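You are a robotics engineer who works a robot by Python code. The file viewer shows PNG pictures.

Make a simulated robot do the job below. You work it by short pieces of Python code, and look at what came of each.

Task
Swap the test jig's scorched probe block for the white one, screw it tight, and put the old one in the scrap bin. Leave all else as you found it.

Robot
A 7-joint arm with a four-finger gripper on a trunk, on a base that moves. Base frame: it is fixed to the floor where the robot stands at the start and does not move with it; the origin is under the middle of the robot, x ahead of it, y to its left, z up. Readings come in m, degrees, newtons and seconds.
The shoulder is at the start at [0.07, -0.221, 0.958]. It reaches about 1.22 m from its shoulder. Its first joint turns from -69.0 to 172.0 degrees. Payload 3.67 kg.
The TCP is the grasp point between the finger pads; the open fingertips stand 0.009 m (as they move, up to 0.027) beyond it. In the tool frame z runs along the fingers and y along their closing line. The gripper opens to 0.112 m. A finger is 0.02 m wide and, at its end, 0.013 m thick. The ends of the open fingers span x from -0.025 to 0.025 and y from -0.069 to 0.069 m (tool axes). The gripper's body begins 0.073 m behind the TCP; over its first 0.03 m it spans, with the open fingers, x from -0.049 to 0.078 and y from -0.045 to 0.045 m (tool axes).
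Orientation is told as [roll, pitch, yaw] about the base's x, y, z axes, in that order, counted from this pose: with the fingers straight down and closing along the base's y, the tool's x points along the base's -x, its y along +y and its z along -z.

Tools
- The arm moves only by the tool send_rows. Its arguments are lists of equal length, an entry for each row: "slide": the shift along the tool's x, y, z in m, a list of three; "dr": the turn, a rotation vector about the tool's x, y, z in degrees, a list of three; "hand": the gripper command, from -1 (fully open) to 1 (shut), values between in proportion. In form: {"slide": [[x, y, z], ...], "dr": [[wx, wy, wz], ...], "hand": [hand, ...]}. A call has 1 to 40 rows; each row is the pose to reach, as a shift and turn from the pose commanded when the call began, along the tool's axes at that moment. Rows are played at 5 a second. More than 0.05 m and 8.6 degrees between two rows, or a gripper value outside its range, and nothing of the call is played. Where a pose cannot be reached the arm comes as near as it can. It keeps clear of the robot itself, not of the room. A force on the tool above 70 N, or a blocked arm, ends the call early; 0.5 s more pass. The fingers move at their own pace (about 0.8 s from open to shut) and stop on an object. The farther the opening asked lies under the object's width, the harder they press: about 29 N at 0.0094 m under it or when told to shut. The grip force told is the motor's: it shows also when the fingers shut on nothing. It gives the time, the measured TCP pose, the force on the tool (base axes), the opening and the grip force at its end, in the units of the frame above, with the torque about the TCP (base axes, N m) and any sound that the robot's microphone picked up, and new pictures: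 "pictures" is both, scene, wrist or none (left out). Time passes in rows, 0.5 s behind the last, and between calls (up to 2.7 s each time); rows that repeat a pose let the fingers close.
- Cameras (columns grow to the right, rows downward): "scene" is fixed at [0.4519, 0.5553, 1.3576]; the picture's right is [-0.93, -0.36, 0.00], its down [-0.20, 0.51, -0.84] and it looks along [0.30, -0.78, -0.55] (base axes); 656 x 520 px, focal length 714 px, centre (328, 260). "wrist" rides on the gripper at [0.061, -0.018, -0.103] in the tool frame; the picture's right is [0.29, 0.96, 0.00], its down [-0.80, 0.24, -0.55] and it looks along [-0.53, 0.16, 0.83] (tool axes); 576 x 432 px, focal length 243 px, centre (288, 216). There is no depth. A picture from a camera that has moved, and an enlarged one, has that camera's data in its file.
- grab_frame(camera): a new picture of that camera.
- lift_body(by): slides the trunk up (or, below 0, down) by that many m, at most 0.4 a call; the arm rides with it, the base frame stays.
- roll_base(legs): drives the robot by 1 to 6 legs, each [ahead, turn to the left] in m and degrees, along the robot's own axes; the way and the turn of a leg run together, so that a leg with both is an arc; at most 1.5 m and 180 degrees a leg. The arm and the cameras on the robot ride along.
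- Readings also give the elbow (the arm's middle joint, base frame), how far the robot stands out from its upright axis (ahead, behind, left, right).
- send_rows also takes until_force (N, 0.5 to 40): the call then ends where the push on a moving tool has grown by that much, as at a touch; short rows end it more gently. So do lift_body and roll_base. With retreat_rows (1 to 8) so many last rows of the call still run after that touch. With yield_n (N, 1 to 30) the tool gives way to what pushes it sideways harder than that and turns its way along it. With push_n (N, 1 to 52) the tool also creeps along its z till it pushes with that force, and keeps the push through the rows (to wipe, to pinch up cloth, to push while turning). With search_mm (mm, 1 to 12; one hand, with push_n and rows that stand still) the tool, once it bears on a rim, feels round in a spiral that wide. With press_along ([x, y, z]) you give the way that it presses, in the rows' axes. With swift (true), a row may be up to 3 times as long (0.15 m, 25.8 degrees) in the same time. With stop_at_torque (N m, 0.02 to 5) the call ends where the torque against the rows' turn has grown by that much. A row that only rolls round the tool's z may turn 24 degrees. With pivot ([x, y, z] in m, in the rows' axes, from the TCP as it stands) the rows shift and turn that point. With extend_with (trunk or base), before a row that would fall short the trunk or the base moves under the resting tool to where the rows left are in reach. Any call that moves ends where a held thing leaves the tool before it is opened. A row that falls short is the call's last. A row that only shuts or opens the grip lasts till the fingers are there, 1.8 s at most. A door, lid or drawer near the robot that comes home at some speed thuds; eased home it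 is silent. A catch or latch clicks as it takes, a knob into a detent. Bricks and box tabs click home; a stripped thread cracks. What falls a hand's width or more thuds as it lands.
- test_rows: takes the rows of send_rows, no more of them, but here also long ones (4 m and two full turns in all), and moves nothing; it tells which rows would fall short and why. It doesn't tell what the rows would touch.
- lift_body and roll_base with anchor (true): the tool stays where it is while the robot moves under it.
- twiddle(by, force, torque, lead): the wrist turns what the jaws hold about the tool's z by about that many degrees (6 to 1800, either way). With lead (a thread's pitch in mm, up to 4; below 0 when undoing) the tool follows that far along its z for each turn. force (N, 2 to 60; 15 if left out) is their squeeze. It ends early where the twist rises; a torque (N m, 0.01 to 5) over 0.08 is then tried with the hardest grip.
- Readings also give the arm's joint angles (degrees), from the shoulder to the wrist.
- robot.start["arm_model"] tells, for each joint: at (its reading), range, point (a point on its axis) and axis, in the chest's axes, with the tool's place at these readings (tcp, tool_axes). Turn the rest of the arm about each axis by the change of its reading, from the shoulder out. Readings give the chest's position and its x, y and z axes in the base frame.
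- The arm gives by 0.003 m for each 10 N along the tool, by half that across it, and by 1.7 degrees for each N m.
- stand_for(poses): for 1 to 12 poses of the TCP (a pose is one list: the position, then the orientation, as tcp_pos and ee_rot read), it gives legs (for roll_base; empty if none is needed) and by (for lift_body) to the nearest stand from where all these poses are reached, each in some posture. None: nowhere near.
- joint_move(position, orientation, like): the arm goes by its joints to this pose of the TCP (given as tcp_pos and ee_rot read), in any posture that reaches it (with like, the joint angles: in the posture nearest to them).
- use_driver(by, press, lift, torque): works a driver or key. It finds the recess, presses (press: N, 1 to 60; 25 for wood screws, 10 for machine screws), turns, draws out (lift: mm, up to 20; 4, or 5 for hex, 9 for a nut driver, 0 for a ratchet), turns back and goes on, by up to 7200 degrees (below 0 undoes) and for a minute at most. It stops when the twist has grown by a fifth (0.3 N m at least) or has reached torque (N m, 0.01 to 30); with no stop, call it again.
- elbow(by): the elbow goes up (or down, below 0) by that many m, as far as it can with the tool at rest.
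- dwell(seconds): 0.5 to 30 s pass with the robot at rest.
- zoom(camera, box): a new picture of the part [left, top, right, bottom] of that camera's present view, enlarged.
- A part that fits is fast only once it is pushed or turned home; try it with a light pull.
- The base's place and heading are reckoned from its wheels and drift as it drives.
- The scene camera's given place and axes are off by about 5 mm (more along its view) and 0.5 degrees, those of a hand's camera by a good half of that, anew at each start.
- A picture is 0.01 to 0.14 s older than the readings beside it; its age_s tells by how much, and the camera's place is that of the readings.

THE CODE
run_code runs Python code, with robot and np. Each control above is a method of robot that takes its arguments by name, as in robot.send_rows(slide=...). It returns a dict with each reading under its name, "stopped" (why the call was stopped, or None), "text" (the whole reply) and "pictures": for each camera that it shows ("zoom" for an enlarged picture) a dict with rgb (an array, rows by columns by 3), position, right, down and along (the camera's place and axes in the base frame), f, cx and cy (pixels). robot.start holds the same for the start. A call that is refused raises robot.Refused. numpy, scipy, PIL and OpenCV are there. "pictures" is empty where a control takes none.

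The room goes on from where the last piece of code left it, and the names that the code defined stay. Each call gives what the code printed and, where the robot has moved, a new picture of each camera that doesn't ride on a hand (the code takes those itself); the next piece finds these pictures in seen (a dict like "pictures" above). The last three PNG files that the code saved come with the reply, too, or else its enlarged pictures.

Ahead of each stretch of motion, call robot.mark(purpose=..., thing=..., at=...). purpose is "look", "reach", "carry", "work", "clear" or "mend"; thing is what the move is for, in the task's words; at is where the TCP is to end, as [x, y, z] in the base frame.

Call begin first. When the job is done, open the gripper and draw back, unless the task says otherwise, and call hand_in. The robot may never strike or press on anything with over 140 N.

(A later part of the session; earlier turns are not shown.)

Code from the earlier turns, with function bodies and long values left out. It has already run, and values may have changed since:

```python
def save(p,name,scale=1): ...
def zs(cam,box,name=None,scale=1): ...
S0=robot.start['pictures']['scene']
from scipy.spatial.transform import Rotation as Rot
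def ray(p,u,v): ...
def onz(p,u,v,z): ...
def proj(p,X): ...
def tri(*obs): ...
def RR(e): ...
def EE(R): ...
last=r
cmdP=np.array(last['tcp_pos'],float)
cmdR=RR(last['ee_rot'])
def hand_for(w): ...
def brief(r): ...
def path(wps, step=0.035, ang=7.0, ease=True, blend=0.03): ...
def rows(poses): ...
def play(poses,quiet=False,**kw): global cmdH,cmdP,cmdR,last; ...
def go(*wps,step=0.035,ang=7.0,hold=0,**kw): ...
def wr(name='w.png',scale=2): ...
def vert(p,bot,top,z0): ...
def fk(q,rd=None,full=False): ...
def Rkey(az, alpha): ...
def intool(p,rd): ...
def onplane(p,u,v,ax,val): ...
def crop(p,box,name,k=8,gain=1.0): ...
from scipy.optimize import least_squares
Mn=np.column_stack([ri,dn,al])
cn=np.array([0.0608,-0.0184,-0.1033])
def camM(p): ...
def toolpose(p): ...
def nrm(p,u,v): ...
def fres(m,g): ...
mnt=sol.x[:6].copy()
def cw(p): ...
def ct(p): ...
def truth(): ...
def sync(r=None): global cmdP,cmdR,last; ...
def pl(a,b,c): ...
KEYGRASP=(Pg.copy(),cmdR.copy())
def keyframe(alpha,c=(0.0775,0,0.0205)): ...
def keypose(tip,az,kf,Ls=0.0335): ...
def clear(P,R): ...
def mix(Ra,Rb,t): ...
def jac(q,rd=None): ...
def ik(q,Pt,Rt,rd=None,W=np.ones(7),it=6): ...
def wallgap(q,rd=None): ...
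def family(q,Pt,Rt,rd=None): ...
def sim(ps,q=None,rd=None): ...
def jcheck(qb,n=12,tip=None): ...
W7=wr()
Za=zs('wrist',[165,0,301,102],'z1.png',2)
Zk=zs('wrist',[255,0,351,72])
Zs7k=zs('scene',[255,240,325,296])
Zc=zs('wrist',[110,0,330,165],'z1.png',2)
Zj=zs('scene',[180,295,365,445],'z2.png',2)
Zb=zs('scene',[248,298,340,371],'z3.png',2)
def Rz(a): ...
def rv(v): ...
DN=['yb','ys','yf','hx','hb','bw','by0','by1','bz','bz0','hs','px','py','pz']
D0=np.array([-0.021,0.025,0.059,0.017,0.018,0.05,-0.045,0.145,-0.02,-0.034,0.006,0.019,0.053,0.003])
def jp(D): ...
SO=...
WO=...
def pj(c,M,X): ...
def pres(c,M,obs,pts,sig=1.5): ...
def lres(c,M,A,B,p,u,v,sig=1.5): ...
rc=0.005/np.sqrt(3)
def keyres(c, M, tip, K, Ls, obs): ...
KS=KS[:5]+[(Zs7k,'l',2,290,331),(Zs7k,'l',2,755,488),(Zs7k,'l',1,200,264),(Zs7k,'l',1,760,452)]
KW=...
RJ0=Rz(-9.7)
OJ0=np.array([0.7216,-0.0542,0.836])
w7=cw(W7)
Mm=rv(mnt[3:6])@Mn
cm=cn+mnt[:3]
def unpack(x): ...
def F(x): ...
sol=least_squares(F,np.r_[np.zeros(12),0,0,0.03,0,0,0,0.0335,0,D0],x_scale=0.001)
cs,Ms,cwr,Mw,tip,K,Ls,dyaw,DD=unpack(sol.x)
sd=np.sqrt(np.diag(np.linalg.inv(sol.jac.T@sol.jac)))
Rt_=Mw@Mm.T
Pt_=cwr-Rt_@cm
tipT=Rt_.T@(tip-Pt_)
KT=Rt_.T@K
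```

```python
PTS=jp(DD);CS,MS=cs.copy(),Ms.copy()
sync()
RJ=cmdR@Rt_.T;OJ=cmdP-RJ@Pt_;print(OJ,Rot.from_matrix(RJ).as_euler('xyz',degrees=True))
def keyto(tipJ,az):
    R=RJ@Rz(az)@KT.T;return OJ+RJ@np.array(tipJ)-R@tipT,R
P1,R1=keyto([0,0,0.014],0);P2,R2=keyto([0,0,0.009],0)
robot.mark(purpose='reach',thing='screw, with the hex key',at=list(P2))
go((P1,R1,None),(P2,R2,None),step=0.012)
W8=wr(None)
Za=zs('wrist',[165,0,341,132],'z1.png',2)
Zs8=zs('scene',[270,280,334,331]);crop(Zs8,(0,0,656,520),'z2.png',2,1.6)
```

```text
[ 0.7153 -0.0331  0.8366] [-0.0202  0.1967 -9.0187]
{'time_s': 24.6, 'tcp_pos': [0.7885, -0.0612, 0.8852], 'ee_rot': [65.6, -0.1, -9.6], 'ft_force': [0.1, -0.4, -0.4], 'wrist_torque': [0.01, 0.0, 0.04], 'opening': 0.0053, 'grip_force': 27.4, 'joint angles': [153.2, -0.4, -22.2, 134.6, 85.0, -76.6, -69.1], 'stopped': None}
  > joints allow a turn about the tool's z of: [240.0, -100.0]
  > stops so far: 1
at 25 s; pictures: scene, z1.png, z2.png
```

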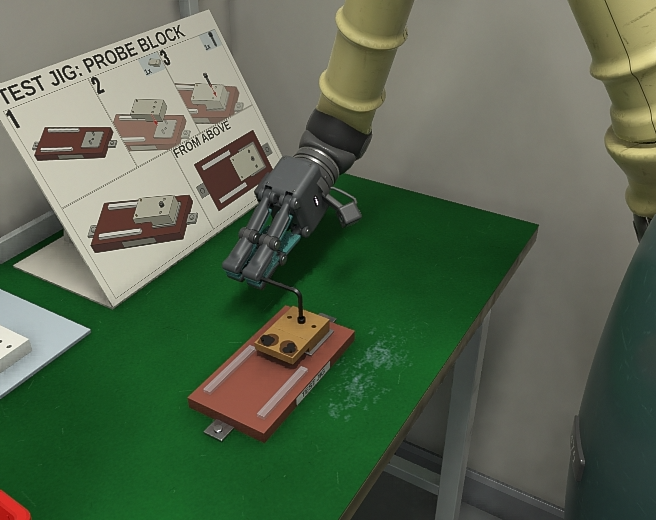

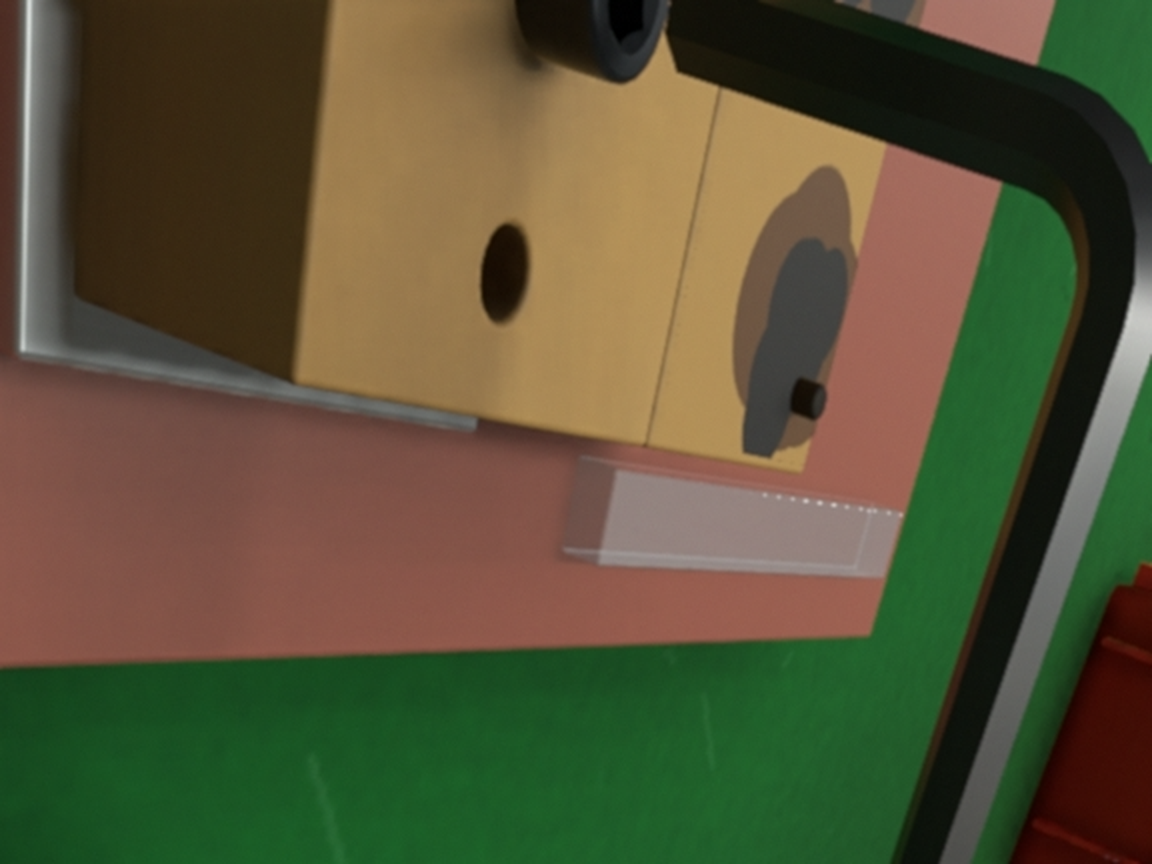

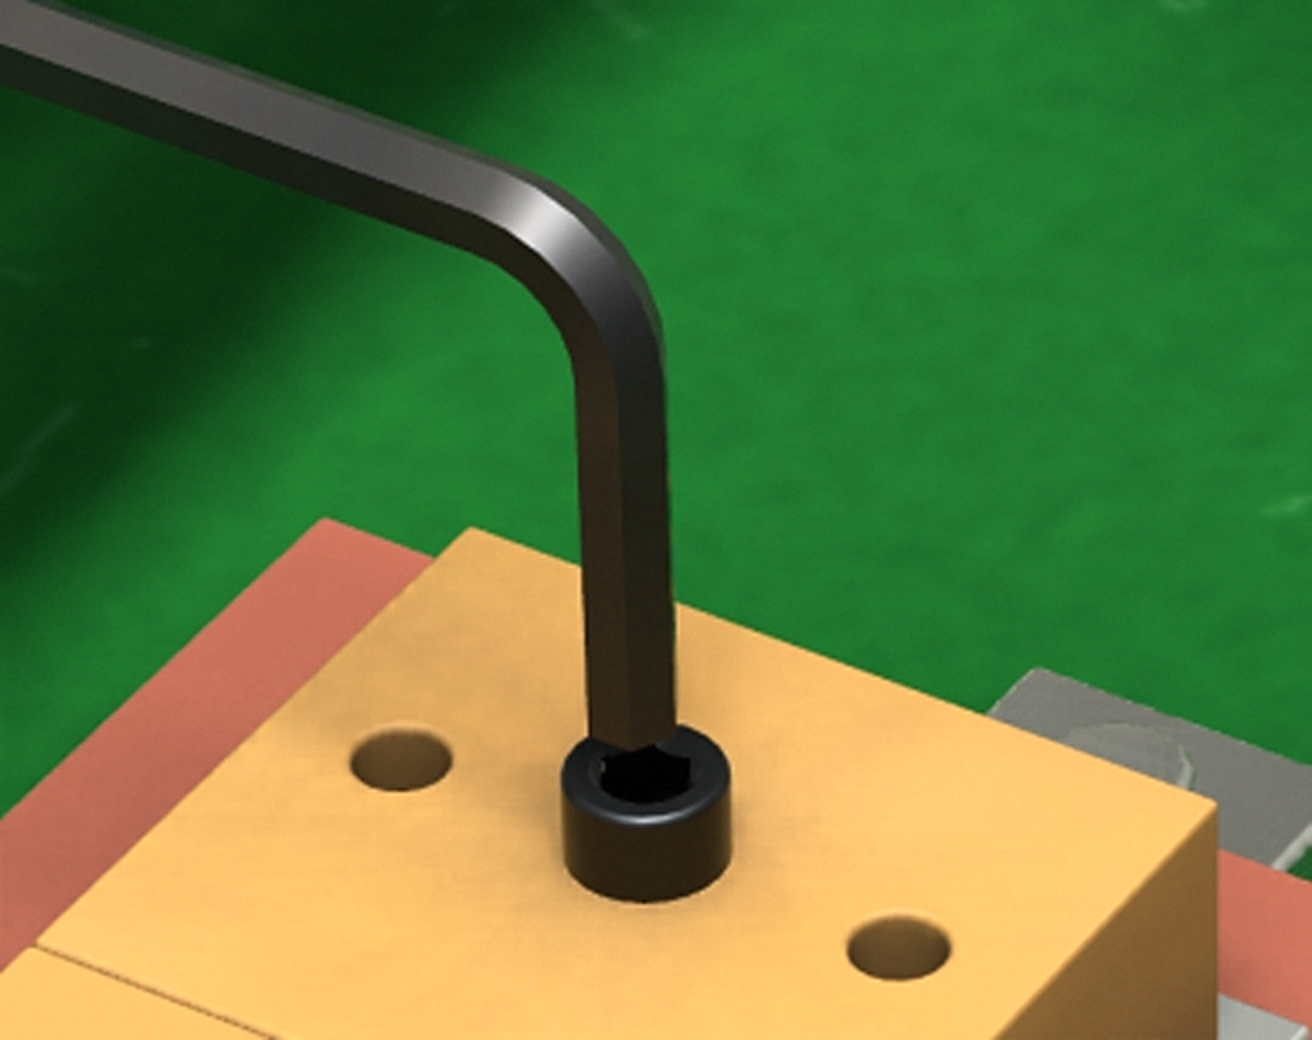

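```python
def fitkey(Wp,WO,KS,KW,az=0,z0=0.01):
    w=cw(Wp)
    def up(x): return RJ.T@(w['position']-OJ)+x[:3],rv(x[3:6])@RJ.T@camM(w),x[6:9],rv(x[9:12])@Rz(az)
    def F(x):
        c,M,tip,K=up(x);R_=M@Mm.T;P_=c-R_@cm
        ya=[((R_.T@(tip+K[:,2]*Ls+K[:,0]*t-P_))[1]-0.0005)/0.0003 for t in (0.05,0.09)]
        return np.r_[pres(c,M,WO,PTS),keyres(CS,MS,tip,K,Ls,KS),keyres(c,M,tip,K,Ls,KW),x[3:6]/0.005,ya]
    s=least_squares(F,np.r_[np.zeros(6),0,0,z0,0,0,0],x_scale=0.001,loss='soft_l1')
    c,M,tip,K=up(s.x);R_=M@Mm.T;P_=c-R_@cm
    print('cost',round(s.cost,1),'max',np.abs(s.fun).max().round(1),'cam',s.x[:3],np.degrees(s.x[3:6]),'\n tip',tip,'rot',np.degrees(s.x[9:12]),'tipT',R_.T@(tip-P_),'alpha',np.degrees(np.arcsin(-(R_.T@K)[2,2])))
    return tip,K,P_,R_
WO=[(Za,'Bfb',296,383),(Za,'Bfb0',75,296),(Za,'Hf',506,273),(Za,'Bfs',646,447),(Za,'Bff',803,473),(Za,'Jff',871,636),(Za,'Pf',818,401)]
KS=[(Zs8,'tip',1,589,738),(Zs8,'tip',2,630,752),(Zs8,'tip',3,677,737),(Zs8,'s',1,574,385),(Zs8,'s',3,666,385),(Zs8,'s',3,674,620),(Zs8,'l',2,0,88),(Zs8,'l',2,470,250),(Zs8,'l',1,0,45),(Zs8,'l',1,470,208)]
KW8=[(Za,'tip',0,678,71),(Za,'tip',-1,666,32),(Za,'s',0,1020,187),(Za,'s',3,1055,72),(Za,'s',3,836,0),(Za,'l',0,975,863),(Za,'l',3,891,863),(Za,'l',3,1068,320)]
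tip,K,P_,R_=fitkey(W8,WO,KS,KW8)
```

```text
cost 9.0 max 3.2 cam [ 0.0001 -0.0004  0.0008] [-0.0322 -0.0999  0.0076] 
 tip [0.0003 0.0007 0.0099] rot [0.5709 0.2722 0.4804] tipT [ 0.0773 -0.0296  0.0321] alpha 25.006695481151073
at 25 s; pictures: none, as the robot has not moved
```

```python
tipT=R_.T@(tip-P_);KT=R_.T@K
def shiftJ(d): return cmdP+RJ@np.array(d)
robot.mark(purpose='work',thing='screw, with the hex key',at=list(shiftJ([-tip[0],-tip[1],-0.007])))
r=go((shiftJ([-tip[0],-tip[1],-0.002]),None,None),(shiftJ([-tip[0],-tip[1],-0.0095]),None,None),step=0.0012,ease=False,until_force=3)
def keylook():
    global W8,Za,Zs8
    W8=wr(None)
    Za=zs('wrist',[165,0,341,132]);crop(Za,(0,0,576,432),'z1.png',2,1.3)
    Zs8=zs('scene',[270,283,334,334]);crop(Zs8,(0,0,656,520),'z2.png',2,1.8)
keylook()
```

```text
{'time_s': 26.8, 'tcp_pos': [0.7879, -0.0621, 0.8789], 'ee_rot': [65.7, 0.1, -9.6], 'ft_force': [-1.3, 0.0, 0.1], 'wrist_torque': [-0.01, 0.01, -0.01], 'opening': 0.0053, 'grip_force': 27.6, 'joint angles': [152.6, 0.1, -22.2, 134.7, 85.1, -76.4, -69.6], 'stopped': "stopped in row 8: the force on the tool changed by as much as was asked; the commanded pose now lies on the row's line, as far along as the tool got"}
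  > joints allow a turn about the tool's z of: [240.0, -100.0]
  > stops so far: 1
  > stopped in row 8: the force on the tool changed by as much as was asked; the commanded pose now lies on the row's line, as far along as the tool got
at 27 s; pictures: scene, z1.png, z2.png
```

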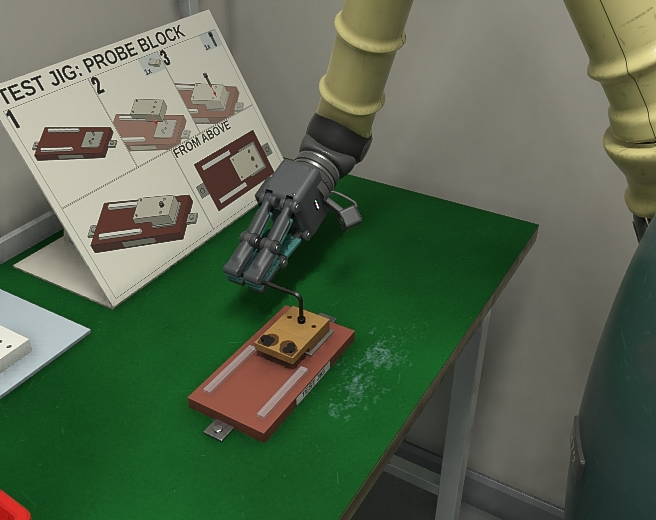

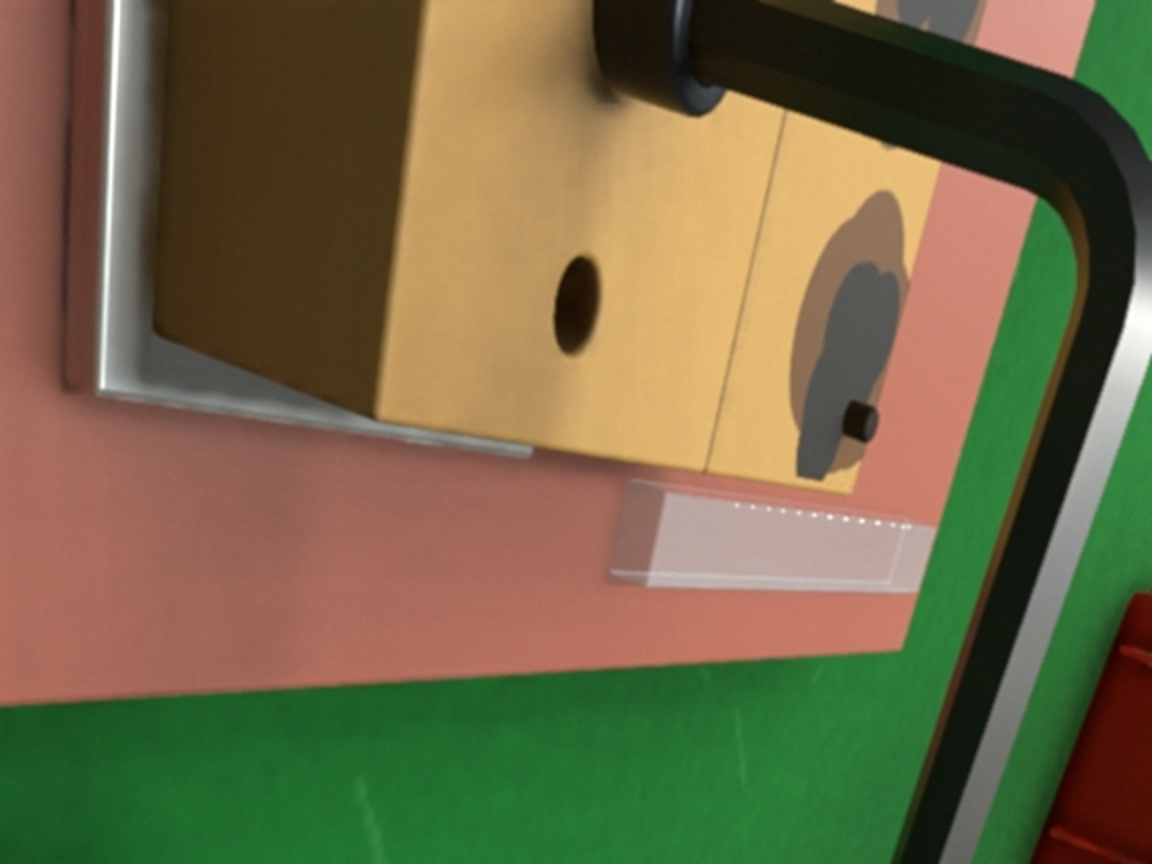

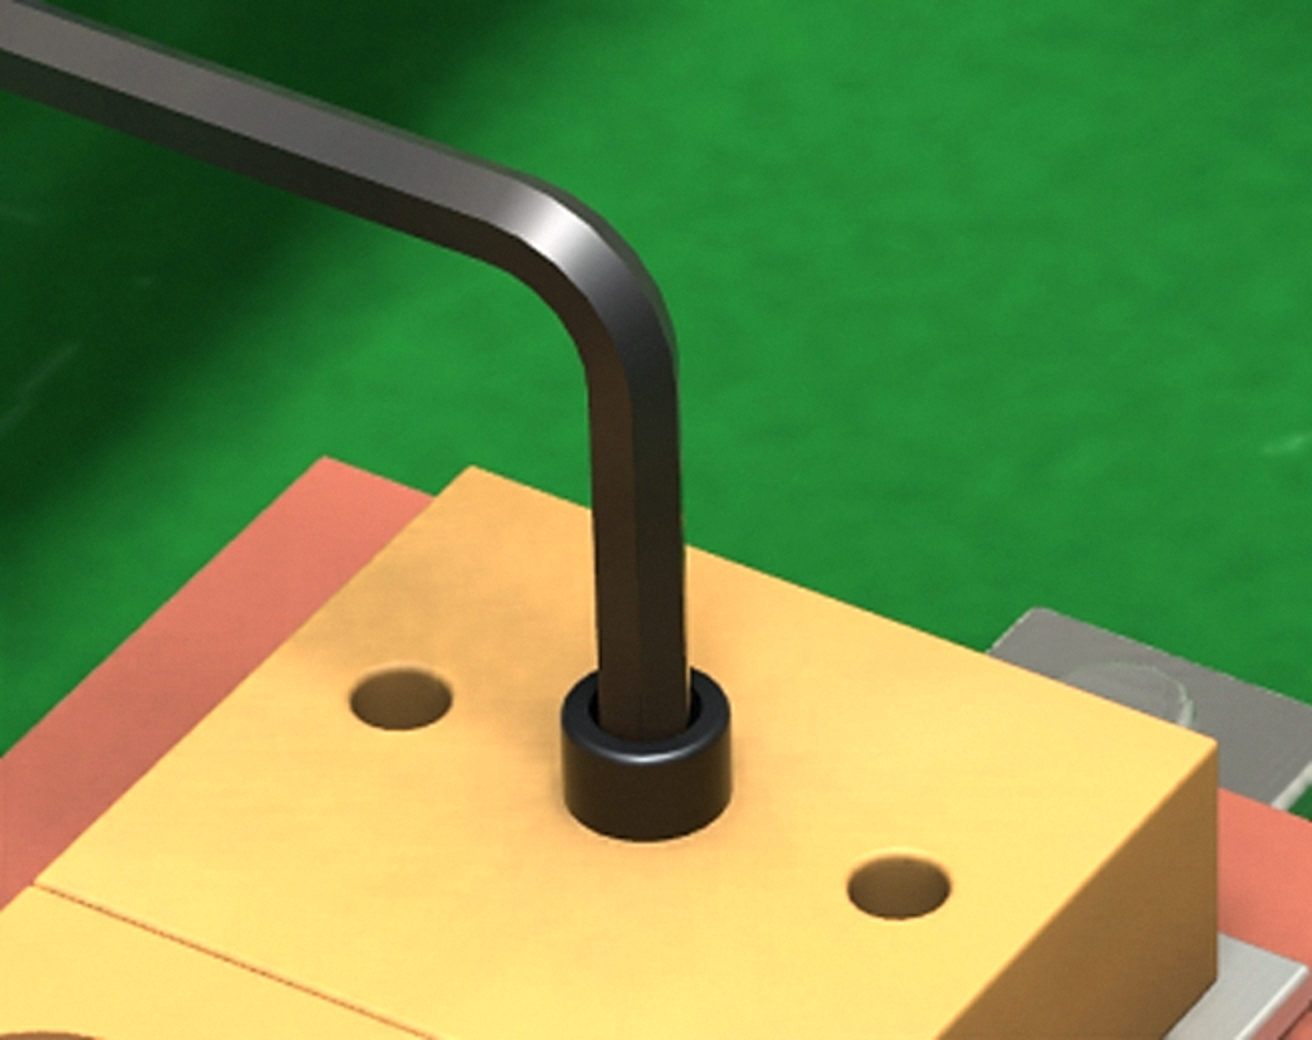

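```python
WO=[(Za,'Bfb',377,420),(Za,'Bfb0',154,332),(Za,'Hf',578,306),(Za,'Bfs',706,472),(Za,'Bff',852,494),(Za,'Jff',902,650),(Za,'Pf',871,423)]
KS=[(Zs8,'s',1,588,400),(Zs8,'s',3,680,400),(Zs8,'s',3,689,660),(Zs8,'s',1,599,660),(Zs8,'l',2,0,93),(Zs8,'l',2,480,259),(Zs8,'l',1,0,49),(Zs8,'l',1,480,216)]
KW=[(Za,)+k[1:] for k in KW8]
tip,K,P_,R_=fitkey(W8,WO,KS,KW)
AX=cmdP+cmdR@tipT; PK0,RK0=cmdP.copy(),cmdR.copy()
def swing(a,dz=0): return (AX+Rz(a)@(PK0-AX)+[0,0,dz],Rz(a)@RK0,1.0)
def torque(r):
    F_=np.array(r.get('mean force',r['ft_force']));M_=np.array(r['wrist_torque']);R=RR(r['ee_rot'])
    Mt=M_+np.cross(-R@tipT,F_)
    print('F',F_,'M tcp',M_,'M tip',Mt,'rot',r['ee_rot'],'open',r['opening'],r['stopped'],[l for l in r['text'].split('\n') if 'sound' in l or 'heard' in l]);return Mt[2]
print(sim([swing(a) for a in range(0,50,5)]))
r=play([swing(0,-0.001)]+[swing(a,-0.001) for a in (1,2,3,4,5)],quiet=True);torque(r)
keylook()
```

```text
cost 8.1 max 2.8 cam [ 0.0014 -0.0001  0.0009] [-0.1183  0.0149 -0.0166] 
 tip [ 0.0001 -0.0004  0.0046] rot [0.1629 0.5872 0.2699] tipT [ 0.0773 -0.0296  0.0321] alpha 24.55522833804822
{'q': array([145.,  -3., -13., 115.,  55., -91., -70.]), 'wall': 0.296, 'margin': array([ 17.,  20., 125.,   9.,  79.,  24., 102.]), 'err': np.float64(0.0), 'card': np.float64(0.051), 'dq': np.float64(3.9)}
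F [0.4 0.  0.6] M tcp [ 0.02 -0.01 -0.01] M tip [ 0.006  -0.0389 -0.0007] rot [65.4, -0.4, -4.8] open 0.0053 None []
at 28 s; pictures: scene, z1.png, z2.png
```

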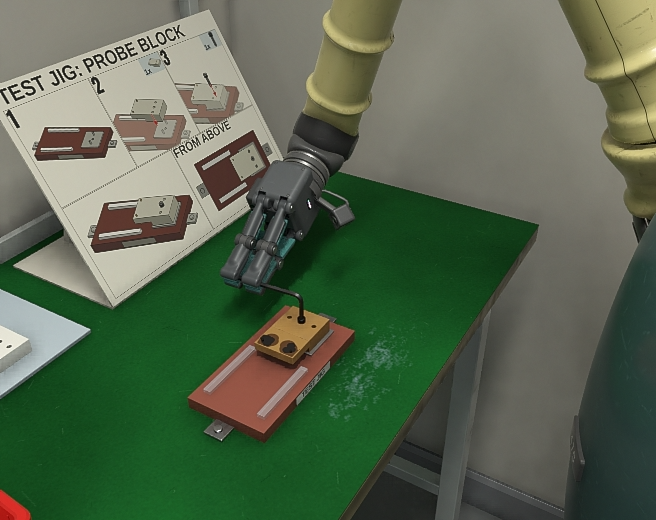

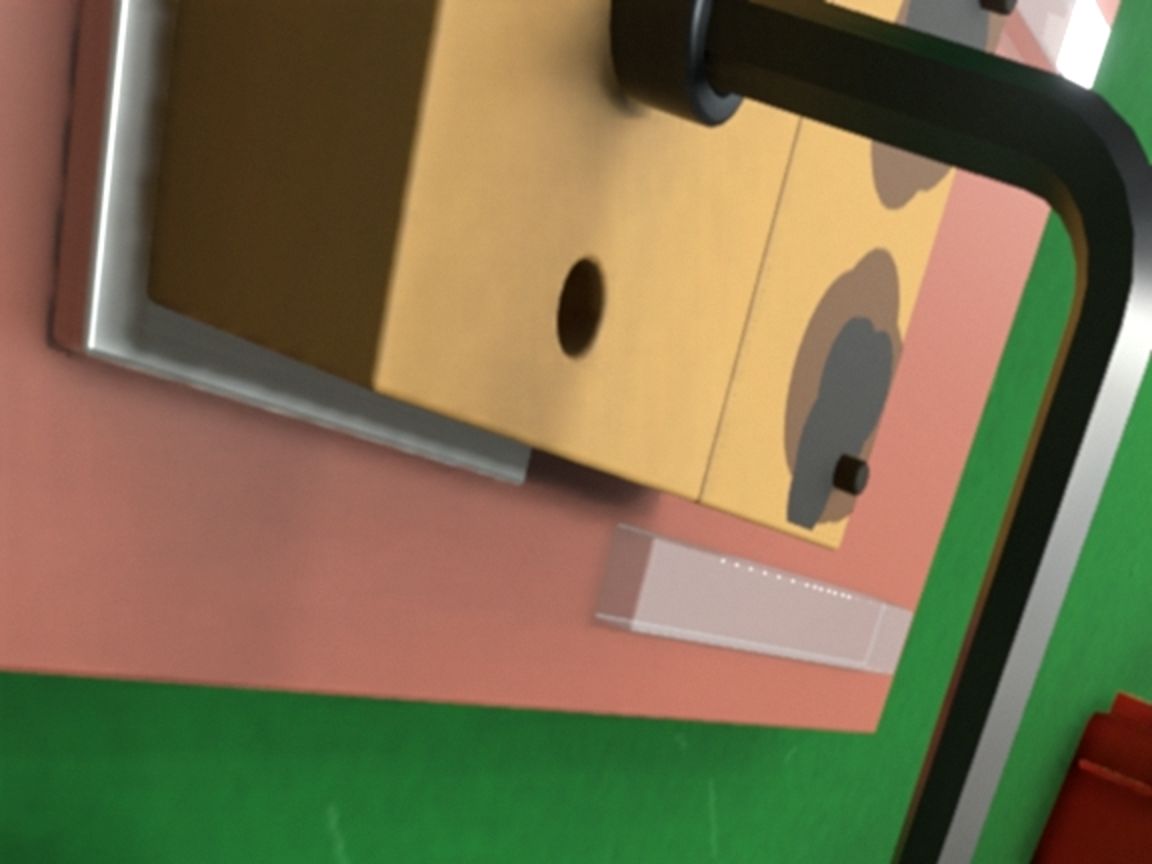

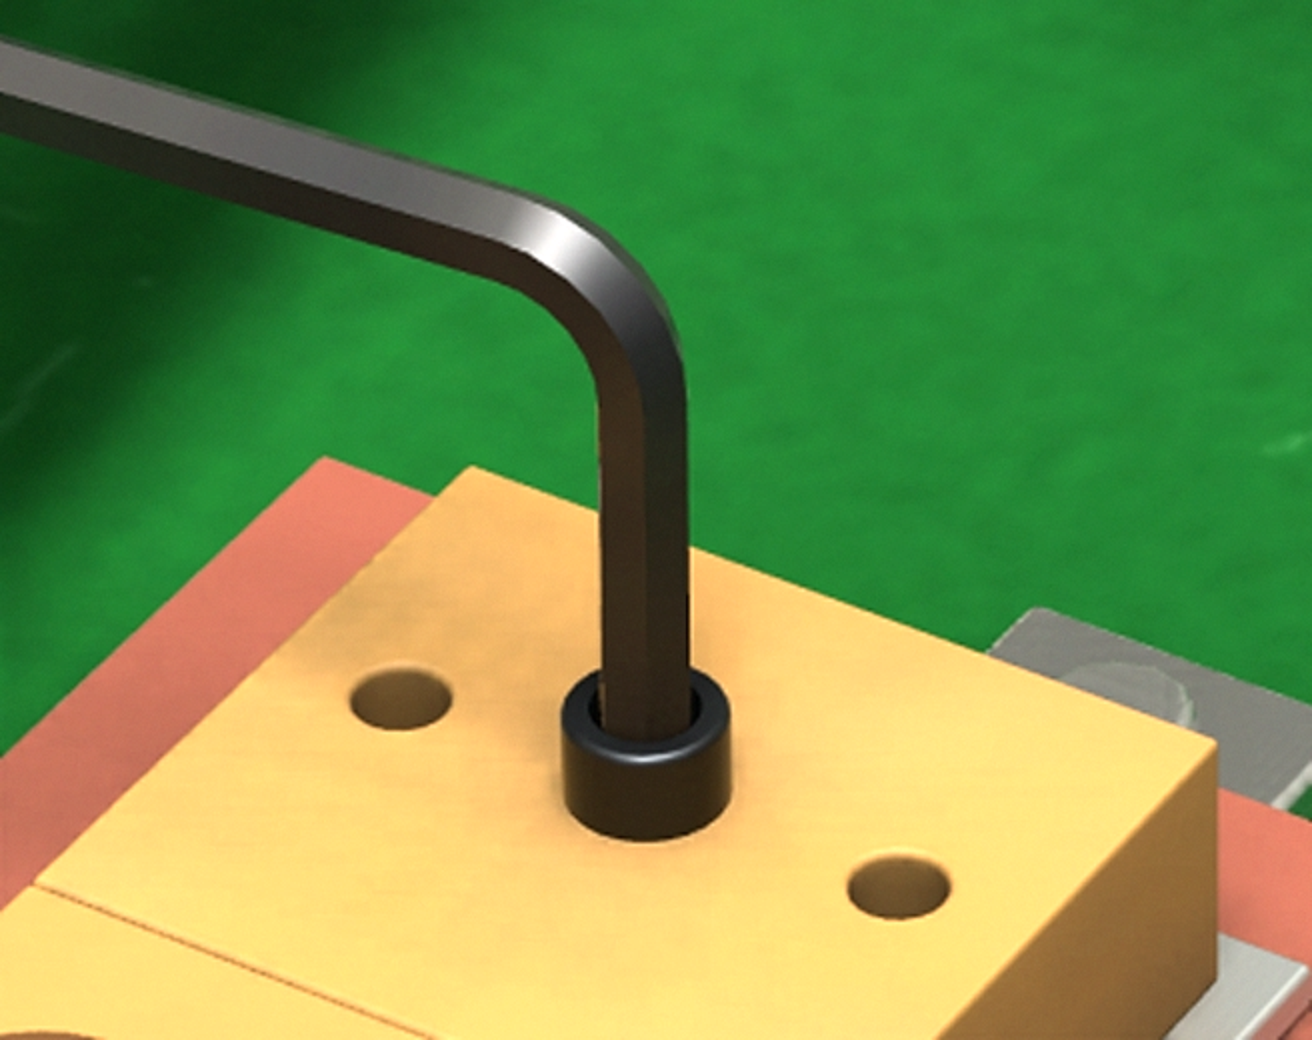

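```python
r=play([swing(5,-0.002)]+[swing(a,-0.002) for a in (6,7,8,9,10)],quiet=True);m=torque(r);aa=10
while abs(m)<0.5 and aa<19:
    r=play([swing(aa+d,-0.002) for d in (1,2,3)],quiet=True);aa+=3;m=torque(r)
print(aa);keylook()
```

```text
F [ 2.9 -0.8  1.1] M tcp [-0.05  0.03 -0.03] M tip [-0.0358  0.0627 -0.0436] rot [65.2, -0.2, 0.1] open 0.0053 None []
F [ 3.2 -2.2  1.3] M tcp [-0.05 -0.02  0.01] M tip [ 0.0227  0.0082 -0.1212] rot [65.5, -0.2, 3.2] open 0.0053 None []
F [2.9 0.3 0.4] M tcp [-0.09 -0.05  0.  ] M tip [-0.1057  0.0368  0.0486] rot [65.5, -0.4, 6.1] open 0.0053 None []
F [ 2.2 -0.2  1.1] M tcp [-0.06  0.09  0.07] M tip [-0.0565  0.0927  0.0635] rot [65.4, -0.3, 9.3] open 0.0053 None []
19
at 33 s; pictures: scene, z1.png, z2.png
```

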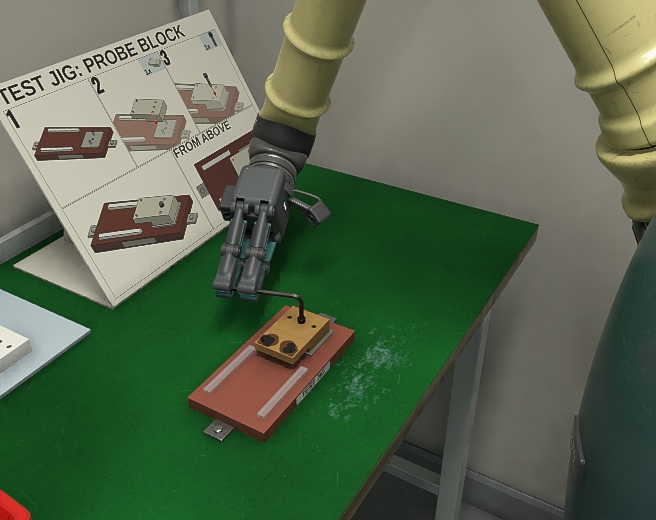

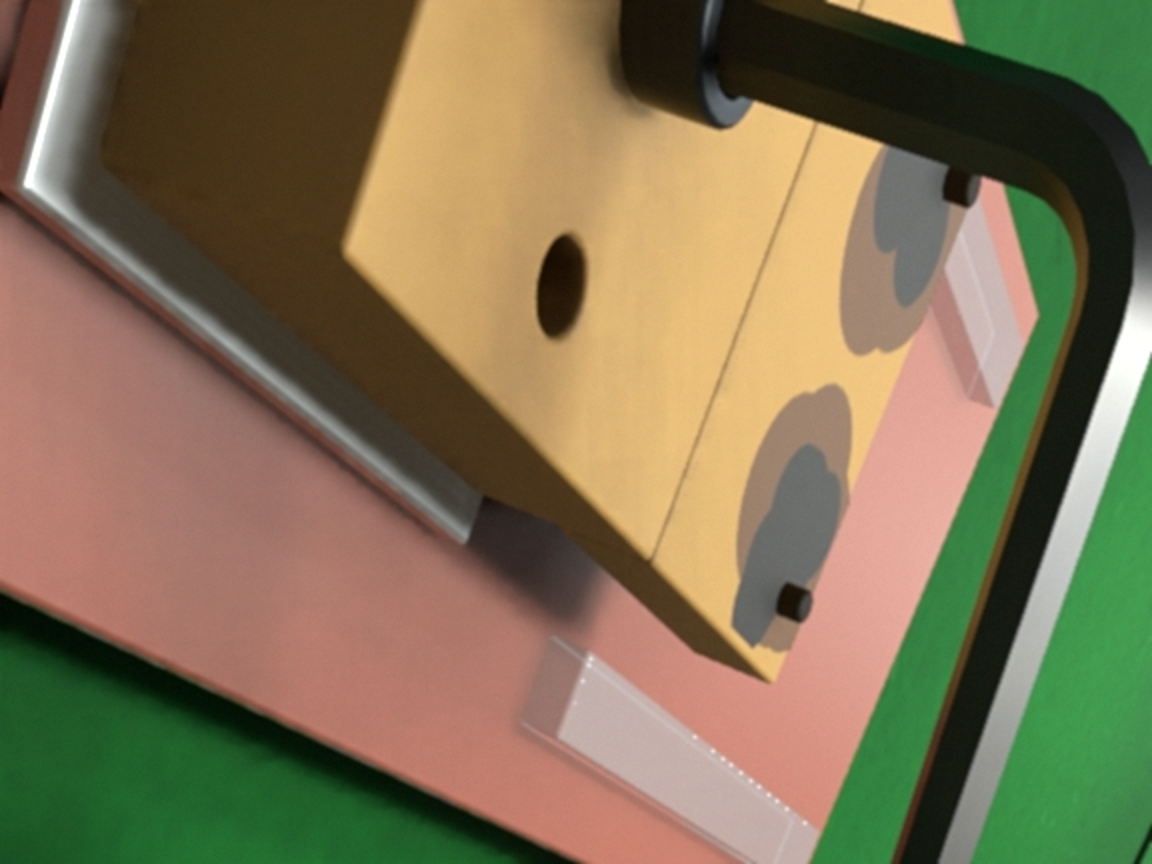

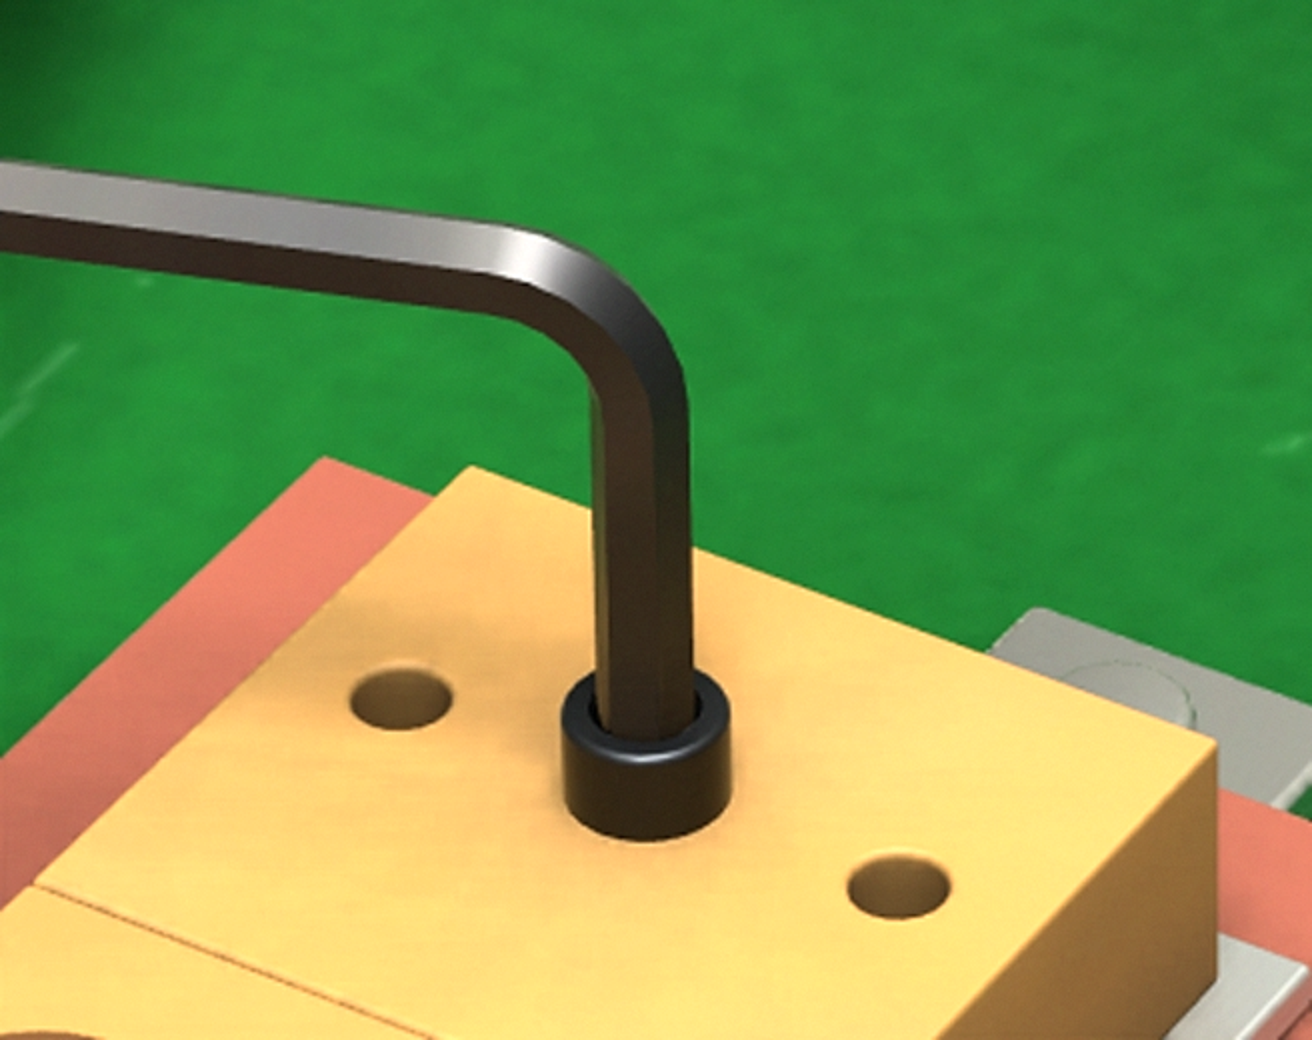

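```python
p=zs('scene',[290,308,312,326]);crop(p,(0,0,656,520),'z1.png',1,3)
r=play([swing(a,-0.002) for a in (21,24,27,30,33,36,39,42,44,45)],quiet=True,stop_at_torque=0.5);torque(r)
p=zs('scene',[290,308,312,326]);crop(p,(0,0,656,520),'z2.png',1,3)
p=zs('wrist',[250,0,298,36]);crop(p,(0,0,576,432),'z3.png',2,2)
```

```text
F [-0.8 -1.5  0.6] M tcp [-0.08  0.13  0.13] M tip [-0.0005  0.0541  0.0462] rot [65.1, -0.1, 35.5] open 0.0053 None []
at 35 s; pictures: scene, z1.png, z2.png, z3.png
```

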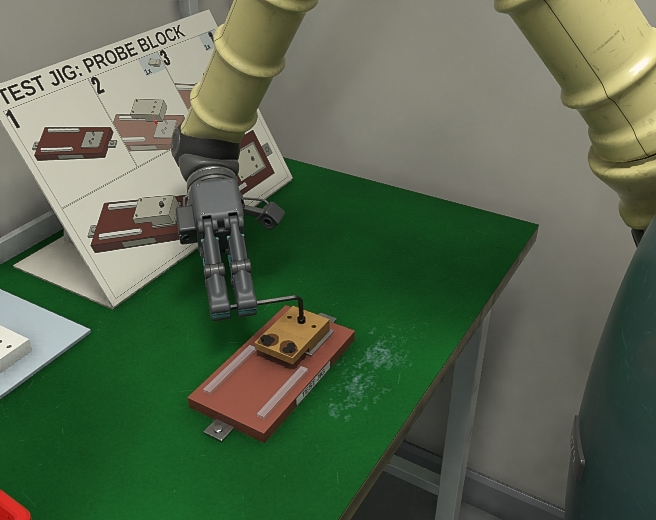

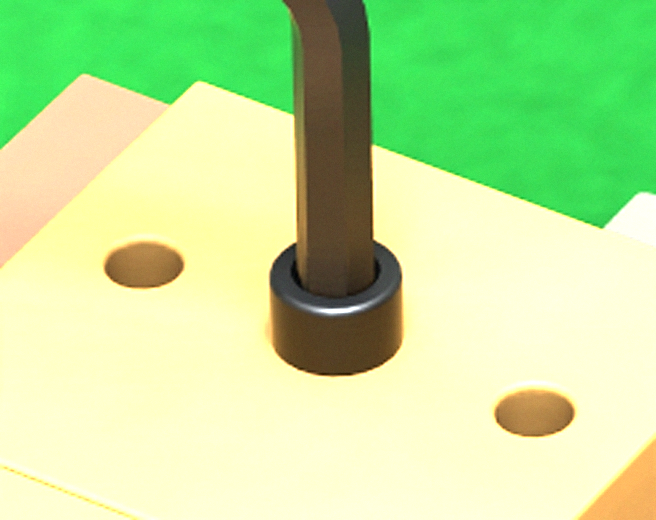

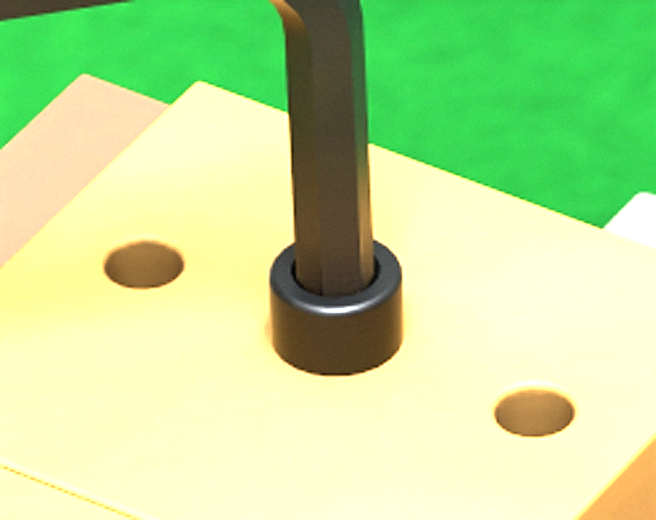

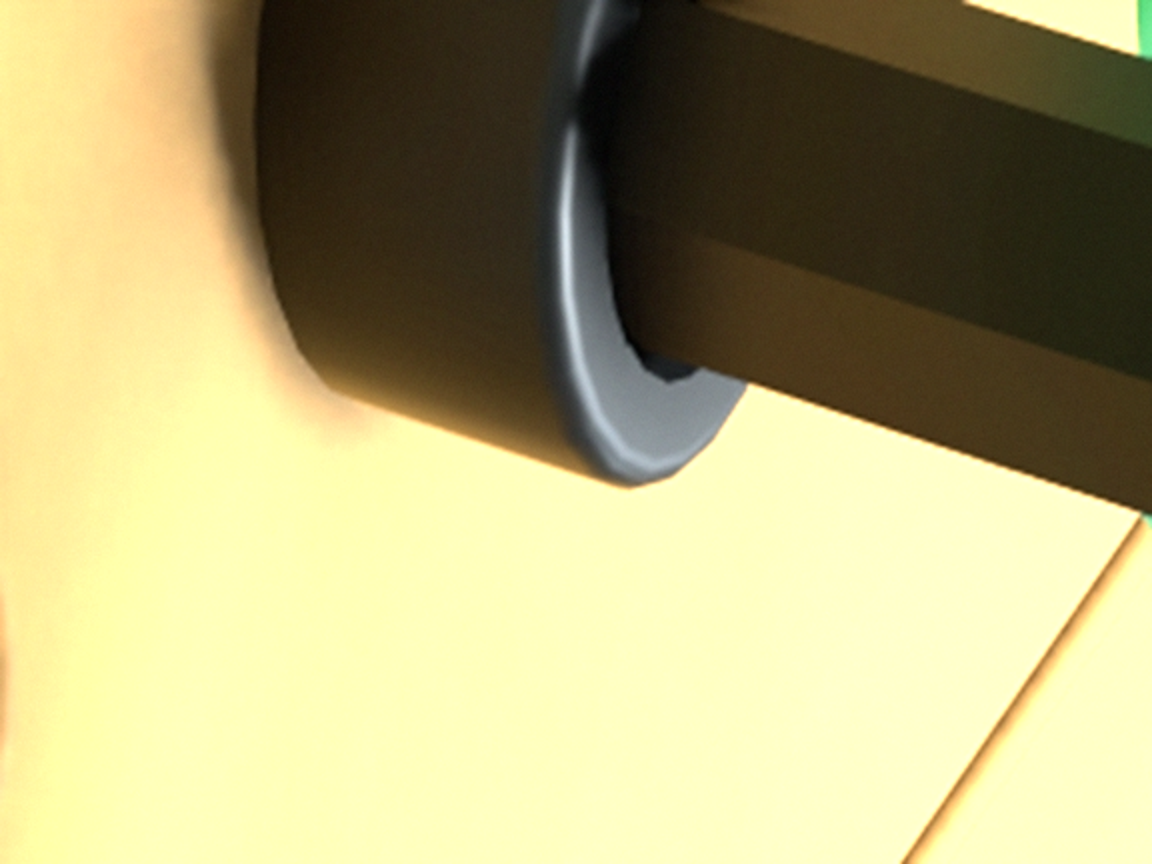

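```python
robot.mark(purpose='clear',thing='hex key out of the screw',at=list(swing(45,0.02)[0]))
r=play([swing(44.5,0),swing(44,0.002),swing(44,0.005),swing(44,0.012),swing(44,0.02)],quiet=True);torque(r)
Zs=zs('scene',[286,308,316,332]);crop(Zs,(0,0,656,520),'z1.png',2,2.2)
Zk=zs('wrist',[255,0,351,72]);crop(Zk,(0,0,576,432),'z2.png',2,1.6)
```

```text
F [-0.4 -0.6 -0.6] M tcp [ 0.04  0.01 -0.01] M tip [ 0.0467  0.0378 -0.0423] rot [65.1, -0.1, 34.0] open 0.0053 None []
at 36 s; pictures: scene, z1.png, z2.png
```

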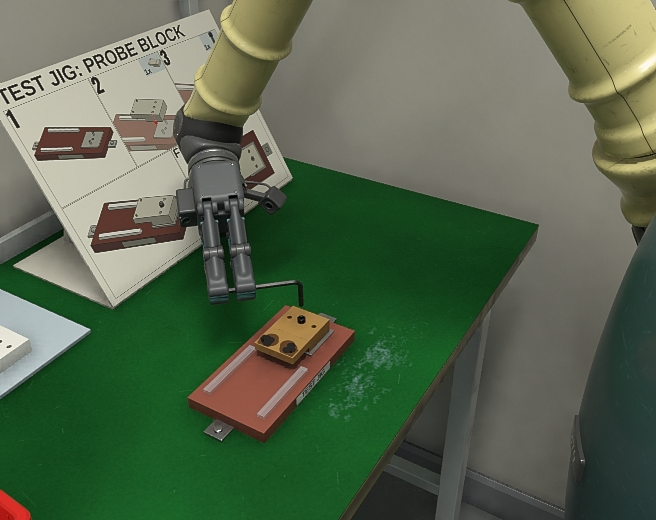

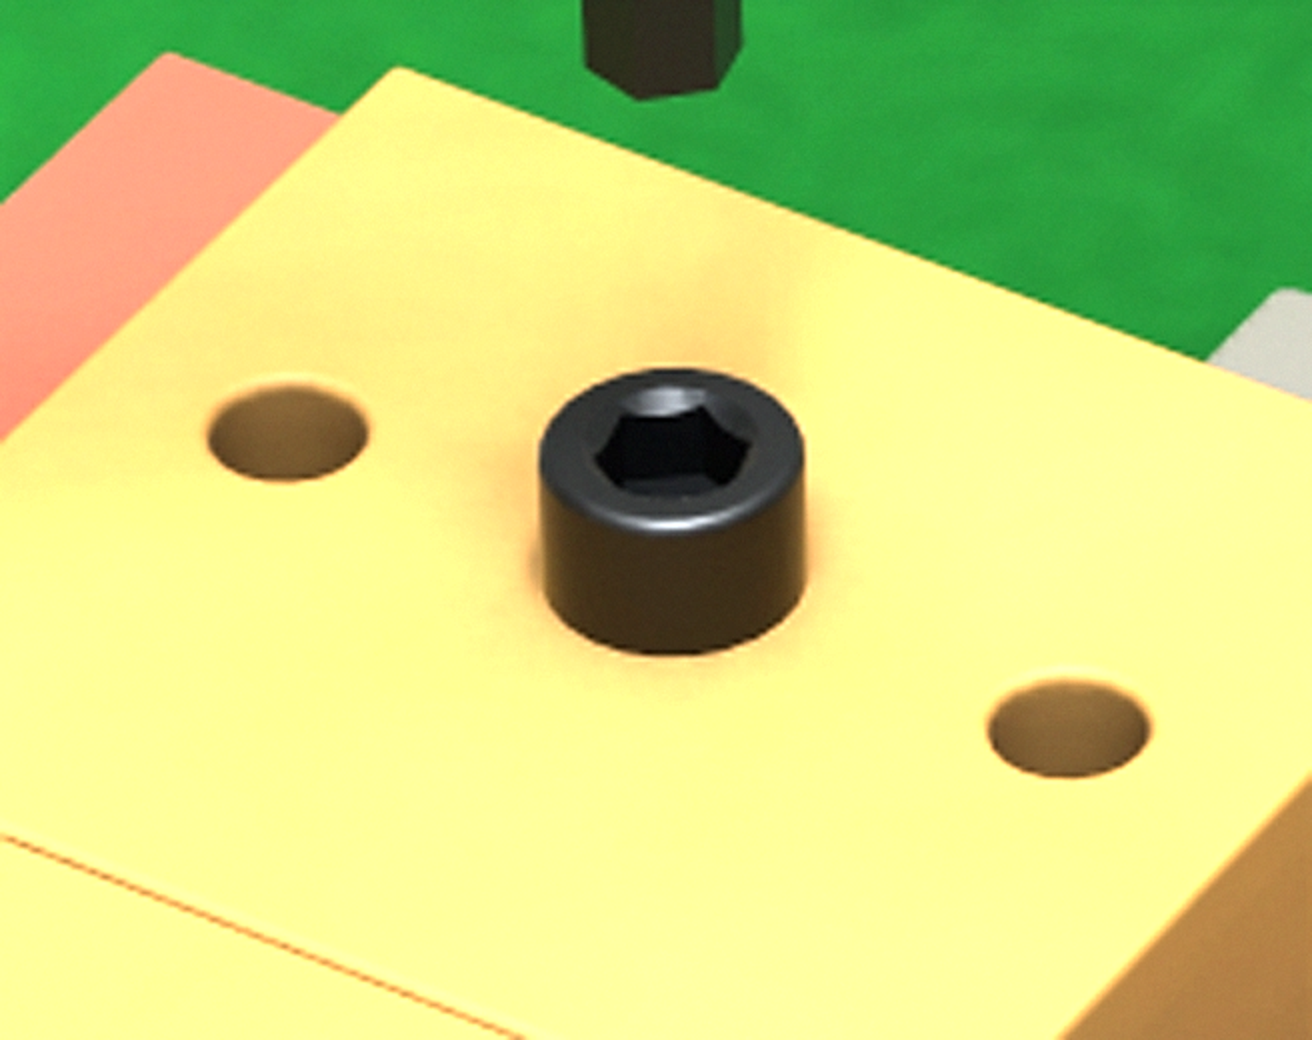

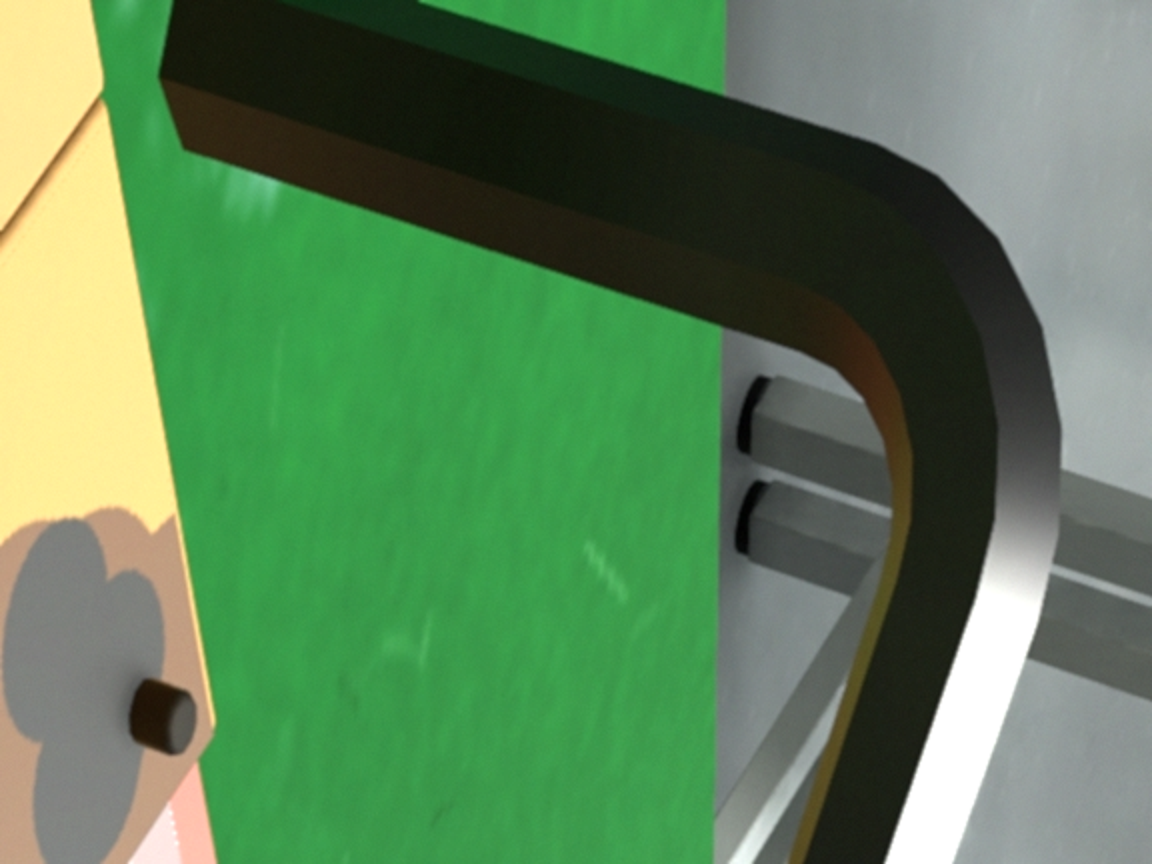

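```python
cT=np.array([0.077,0.0005,0.018])
KC=KEYGRASP[0]+KEYGRASP[1]@cT;print(KC)
Rr=Rkey(81.2,21);Pr=KC+[0,0,0.003]-Rr@cT
wps=[(cmdP+[0.03,0.05,0.03],mix(cmdR,Rr,0.12),None),([0.95,0.14,0.94],mix(cmdR,Rr,0.65),None),(Pr+[-0.02,0,0.045],Rr,None),(Pr+[0,0,0.012],Rr,None)]
ps=path(wps,0.035,7);print(len(ps),sim(ps),robot.test_rows(**rows(ps))['text'])
q=last['joint angles']
for P,R,H in ps:
    q,e=ik(q,P,R);print(np.round(q),fk(q,full=True)[2][3],P+R@tipT)
```

```text
[1.1113 0.0939 0.8184]
18 {'q': array([136., -23.,  -3.,  77.,   9., -40., -60.]), 'wall': 0.354, 'margin': array([ 19.,   0., 134.,  29., 109.,  23., 101.]), 'err': np.float64(0.0001), 'card': np.float64(0.065), 'dq': np.float64(6.6)} every row is in reach
[147.  -4. -13. 115.  55. -92. -68.] [ 0.6076 -0.1011  1.3743] [ 0.7198 -0.027   0.8638]
[148.  -7. -12. 113.  55. -91. -67.] [ 0.5949 -0.0825  1.3789] [ 0.7337 -0.0128  0.8716]
[150. -10. -11. 110.  55. -90. -66.] [ 0.5778 -0.057   1.3831] [0.7539 0.0073 0.8831]
[150. -12. -10. 107.  54. -87. -67.] [ 0.5702 -0.0361  1.3809] [0.7773 0.0139 0.8813]
[150. -15. -10. 105.  53. -85. -68.] [ 0.5627 -0.0155  1.3775] [0.8012 0.0206 0.8803]
[150. -17. -10. 102.  52. -83. -69.] [0.5554 0.0047 1.3731] [0.8255 0.0276 0.8803]
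[150. -19. -11. 100.  50. -80. -70.] [0.5481 0.0247 1.3676] [0.8501 0.0348 0.8812]
[150. -22. -11.  98.  49. -78. -70.] [0.5409 0.0442 1.3611] [0.8748 0.0424 0.883 ]
[150. -23. -10.  95.  47. -74. -71.] [0.536  0.0539 1.3582] [0.8997 0.0504 0.8858]
[151. -23.  -8.  93.  42. -69. -69.] [0.534  0.0548 1.3588] [0.9246 0.0588 0.8895]
[150. -23.  -6.  91.  38. -64. -68.] [0.5365 0.0564 1.3564] [0.9526 0.0661 0.8907]
[148. -23.  -5.  89.  33. -59. -68.] [0.5489 0.0593 1.3471] [0.9888 0.0696 0.8838]
[146. -23.  -4.  86.  28. -54. -67.] [0.5617 0.0622 1.337 ] [1.0247 0.0736 0.8777]
[144. -23.  -3.  84.  22. -50. -65.] [0.575  0.0651 1.3256] [1.0603 0.0783 0.8723]
[142. -23.  -2.  82.  16. -45. -63.] [0.5889 0.0681 1.3129] [1.0953 0.0836 0.8676]
[139. -23.  -2.  79.  10. -41. -60.] [0.6043 0.0711 1.2977] [1.1268 0.0885 0.8593]
[137. -23.  -2.  78.   9. -40. -60.] [0.6188 0.0723 1.2835] [1.1388 0.0885 0.8395]
[136. -23.  -3.  77.   9. -40. -60.] [0.6249 0.0727 1.2772] [1.144  0.0885 0.831 ]
at 36 s; pictures: scene
```

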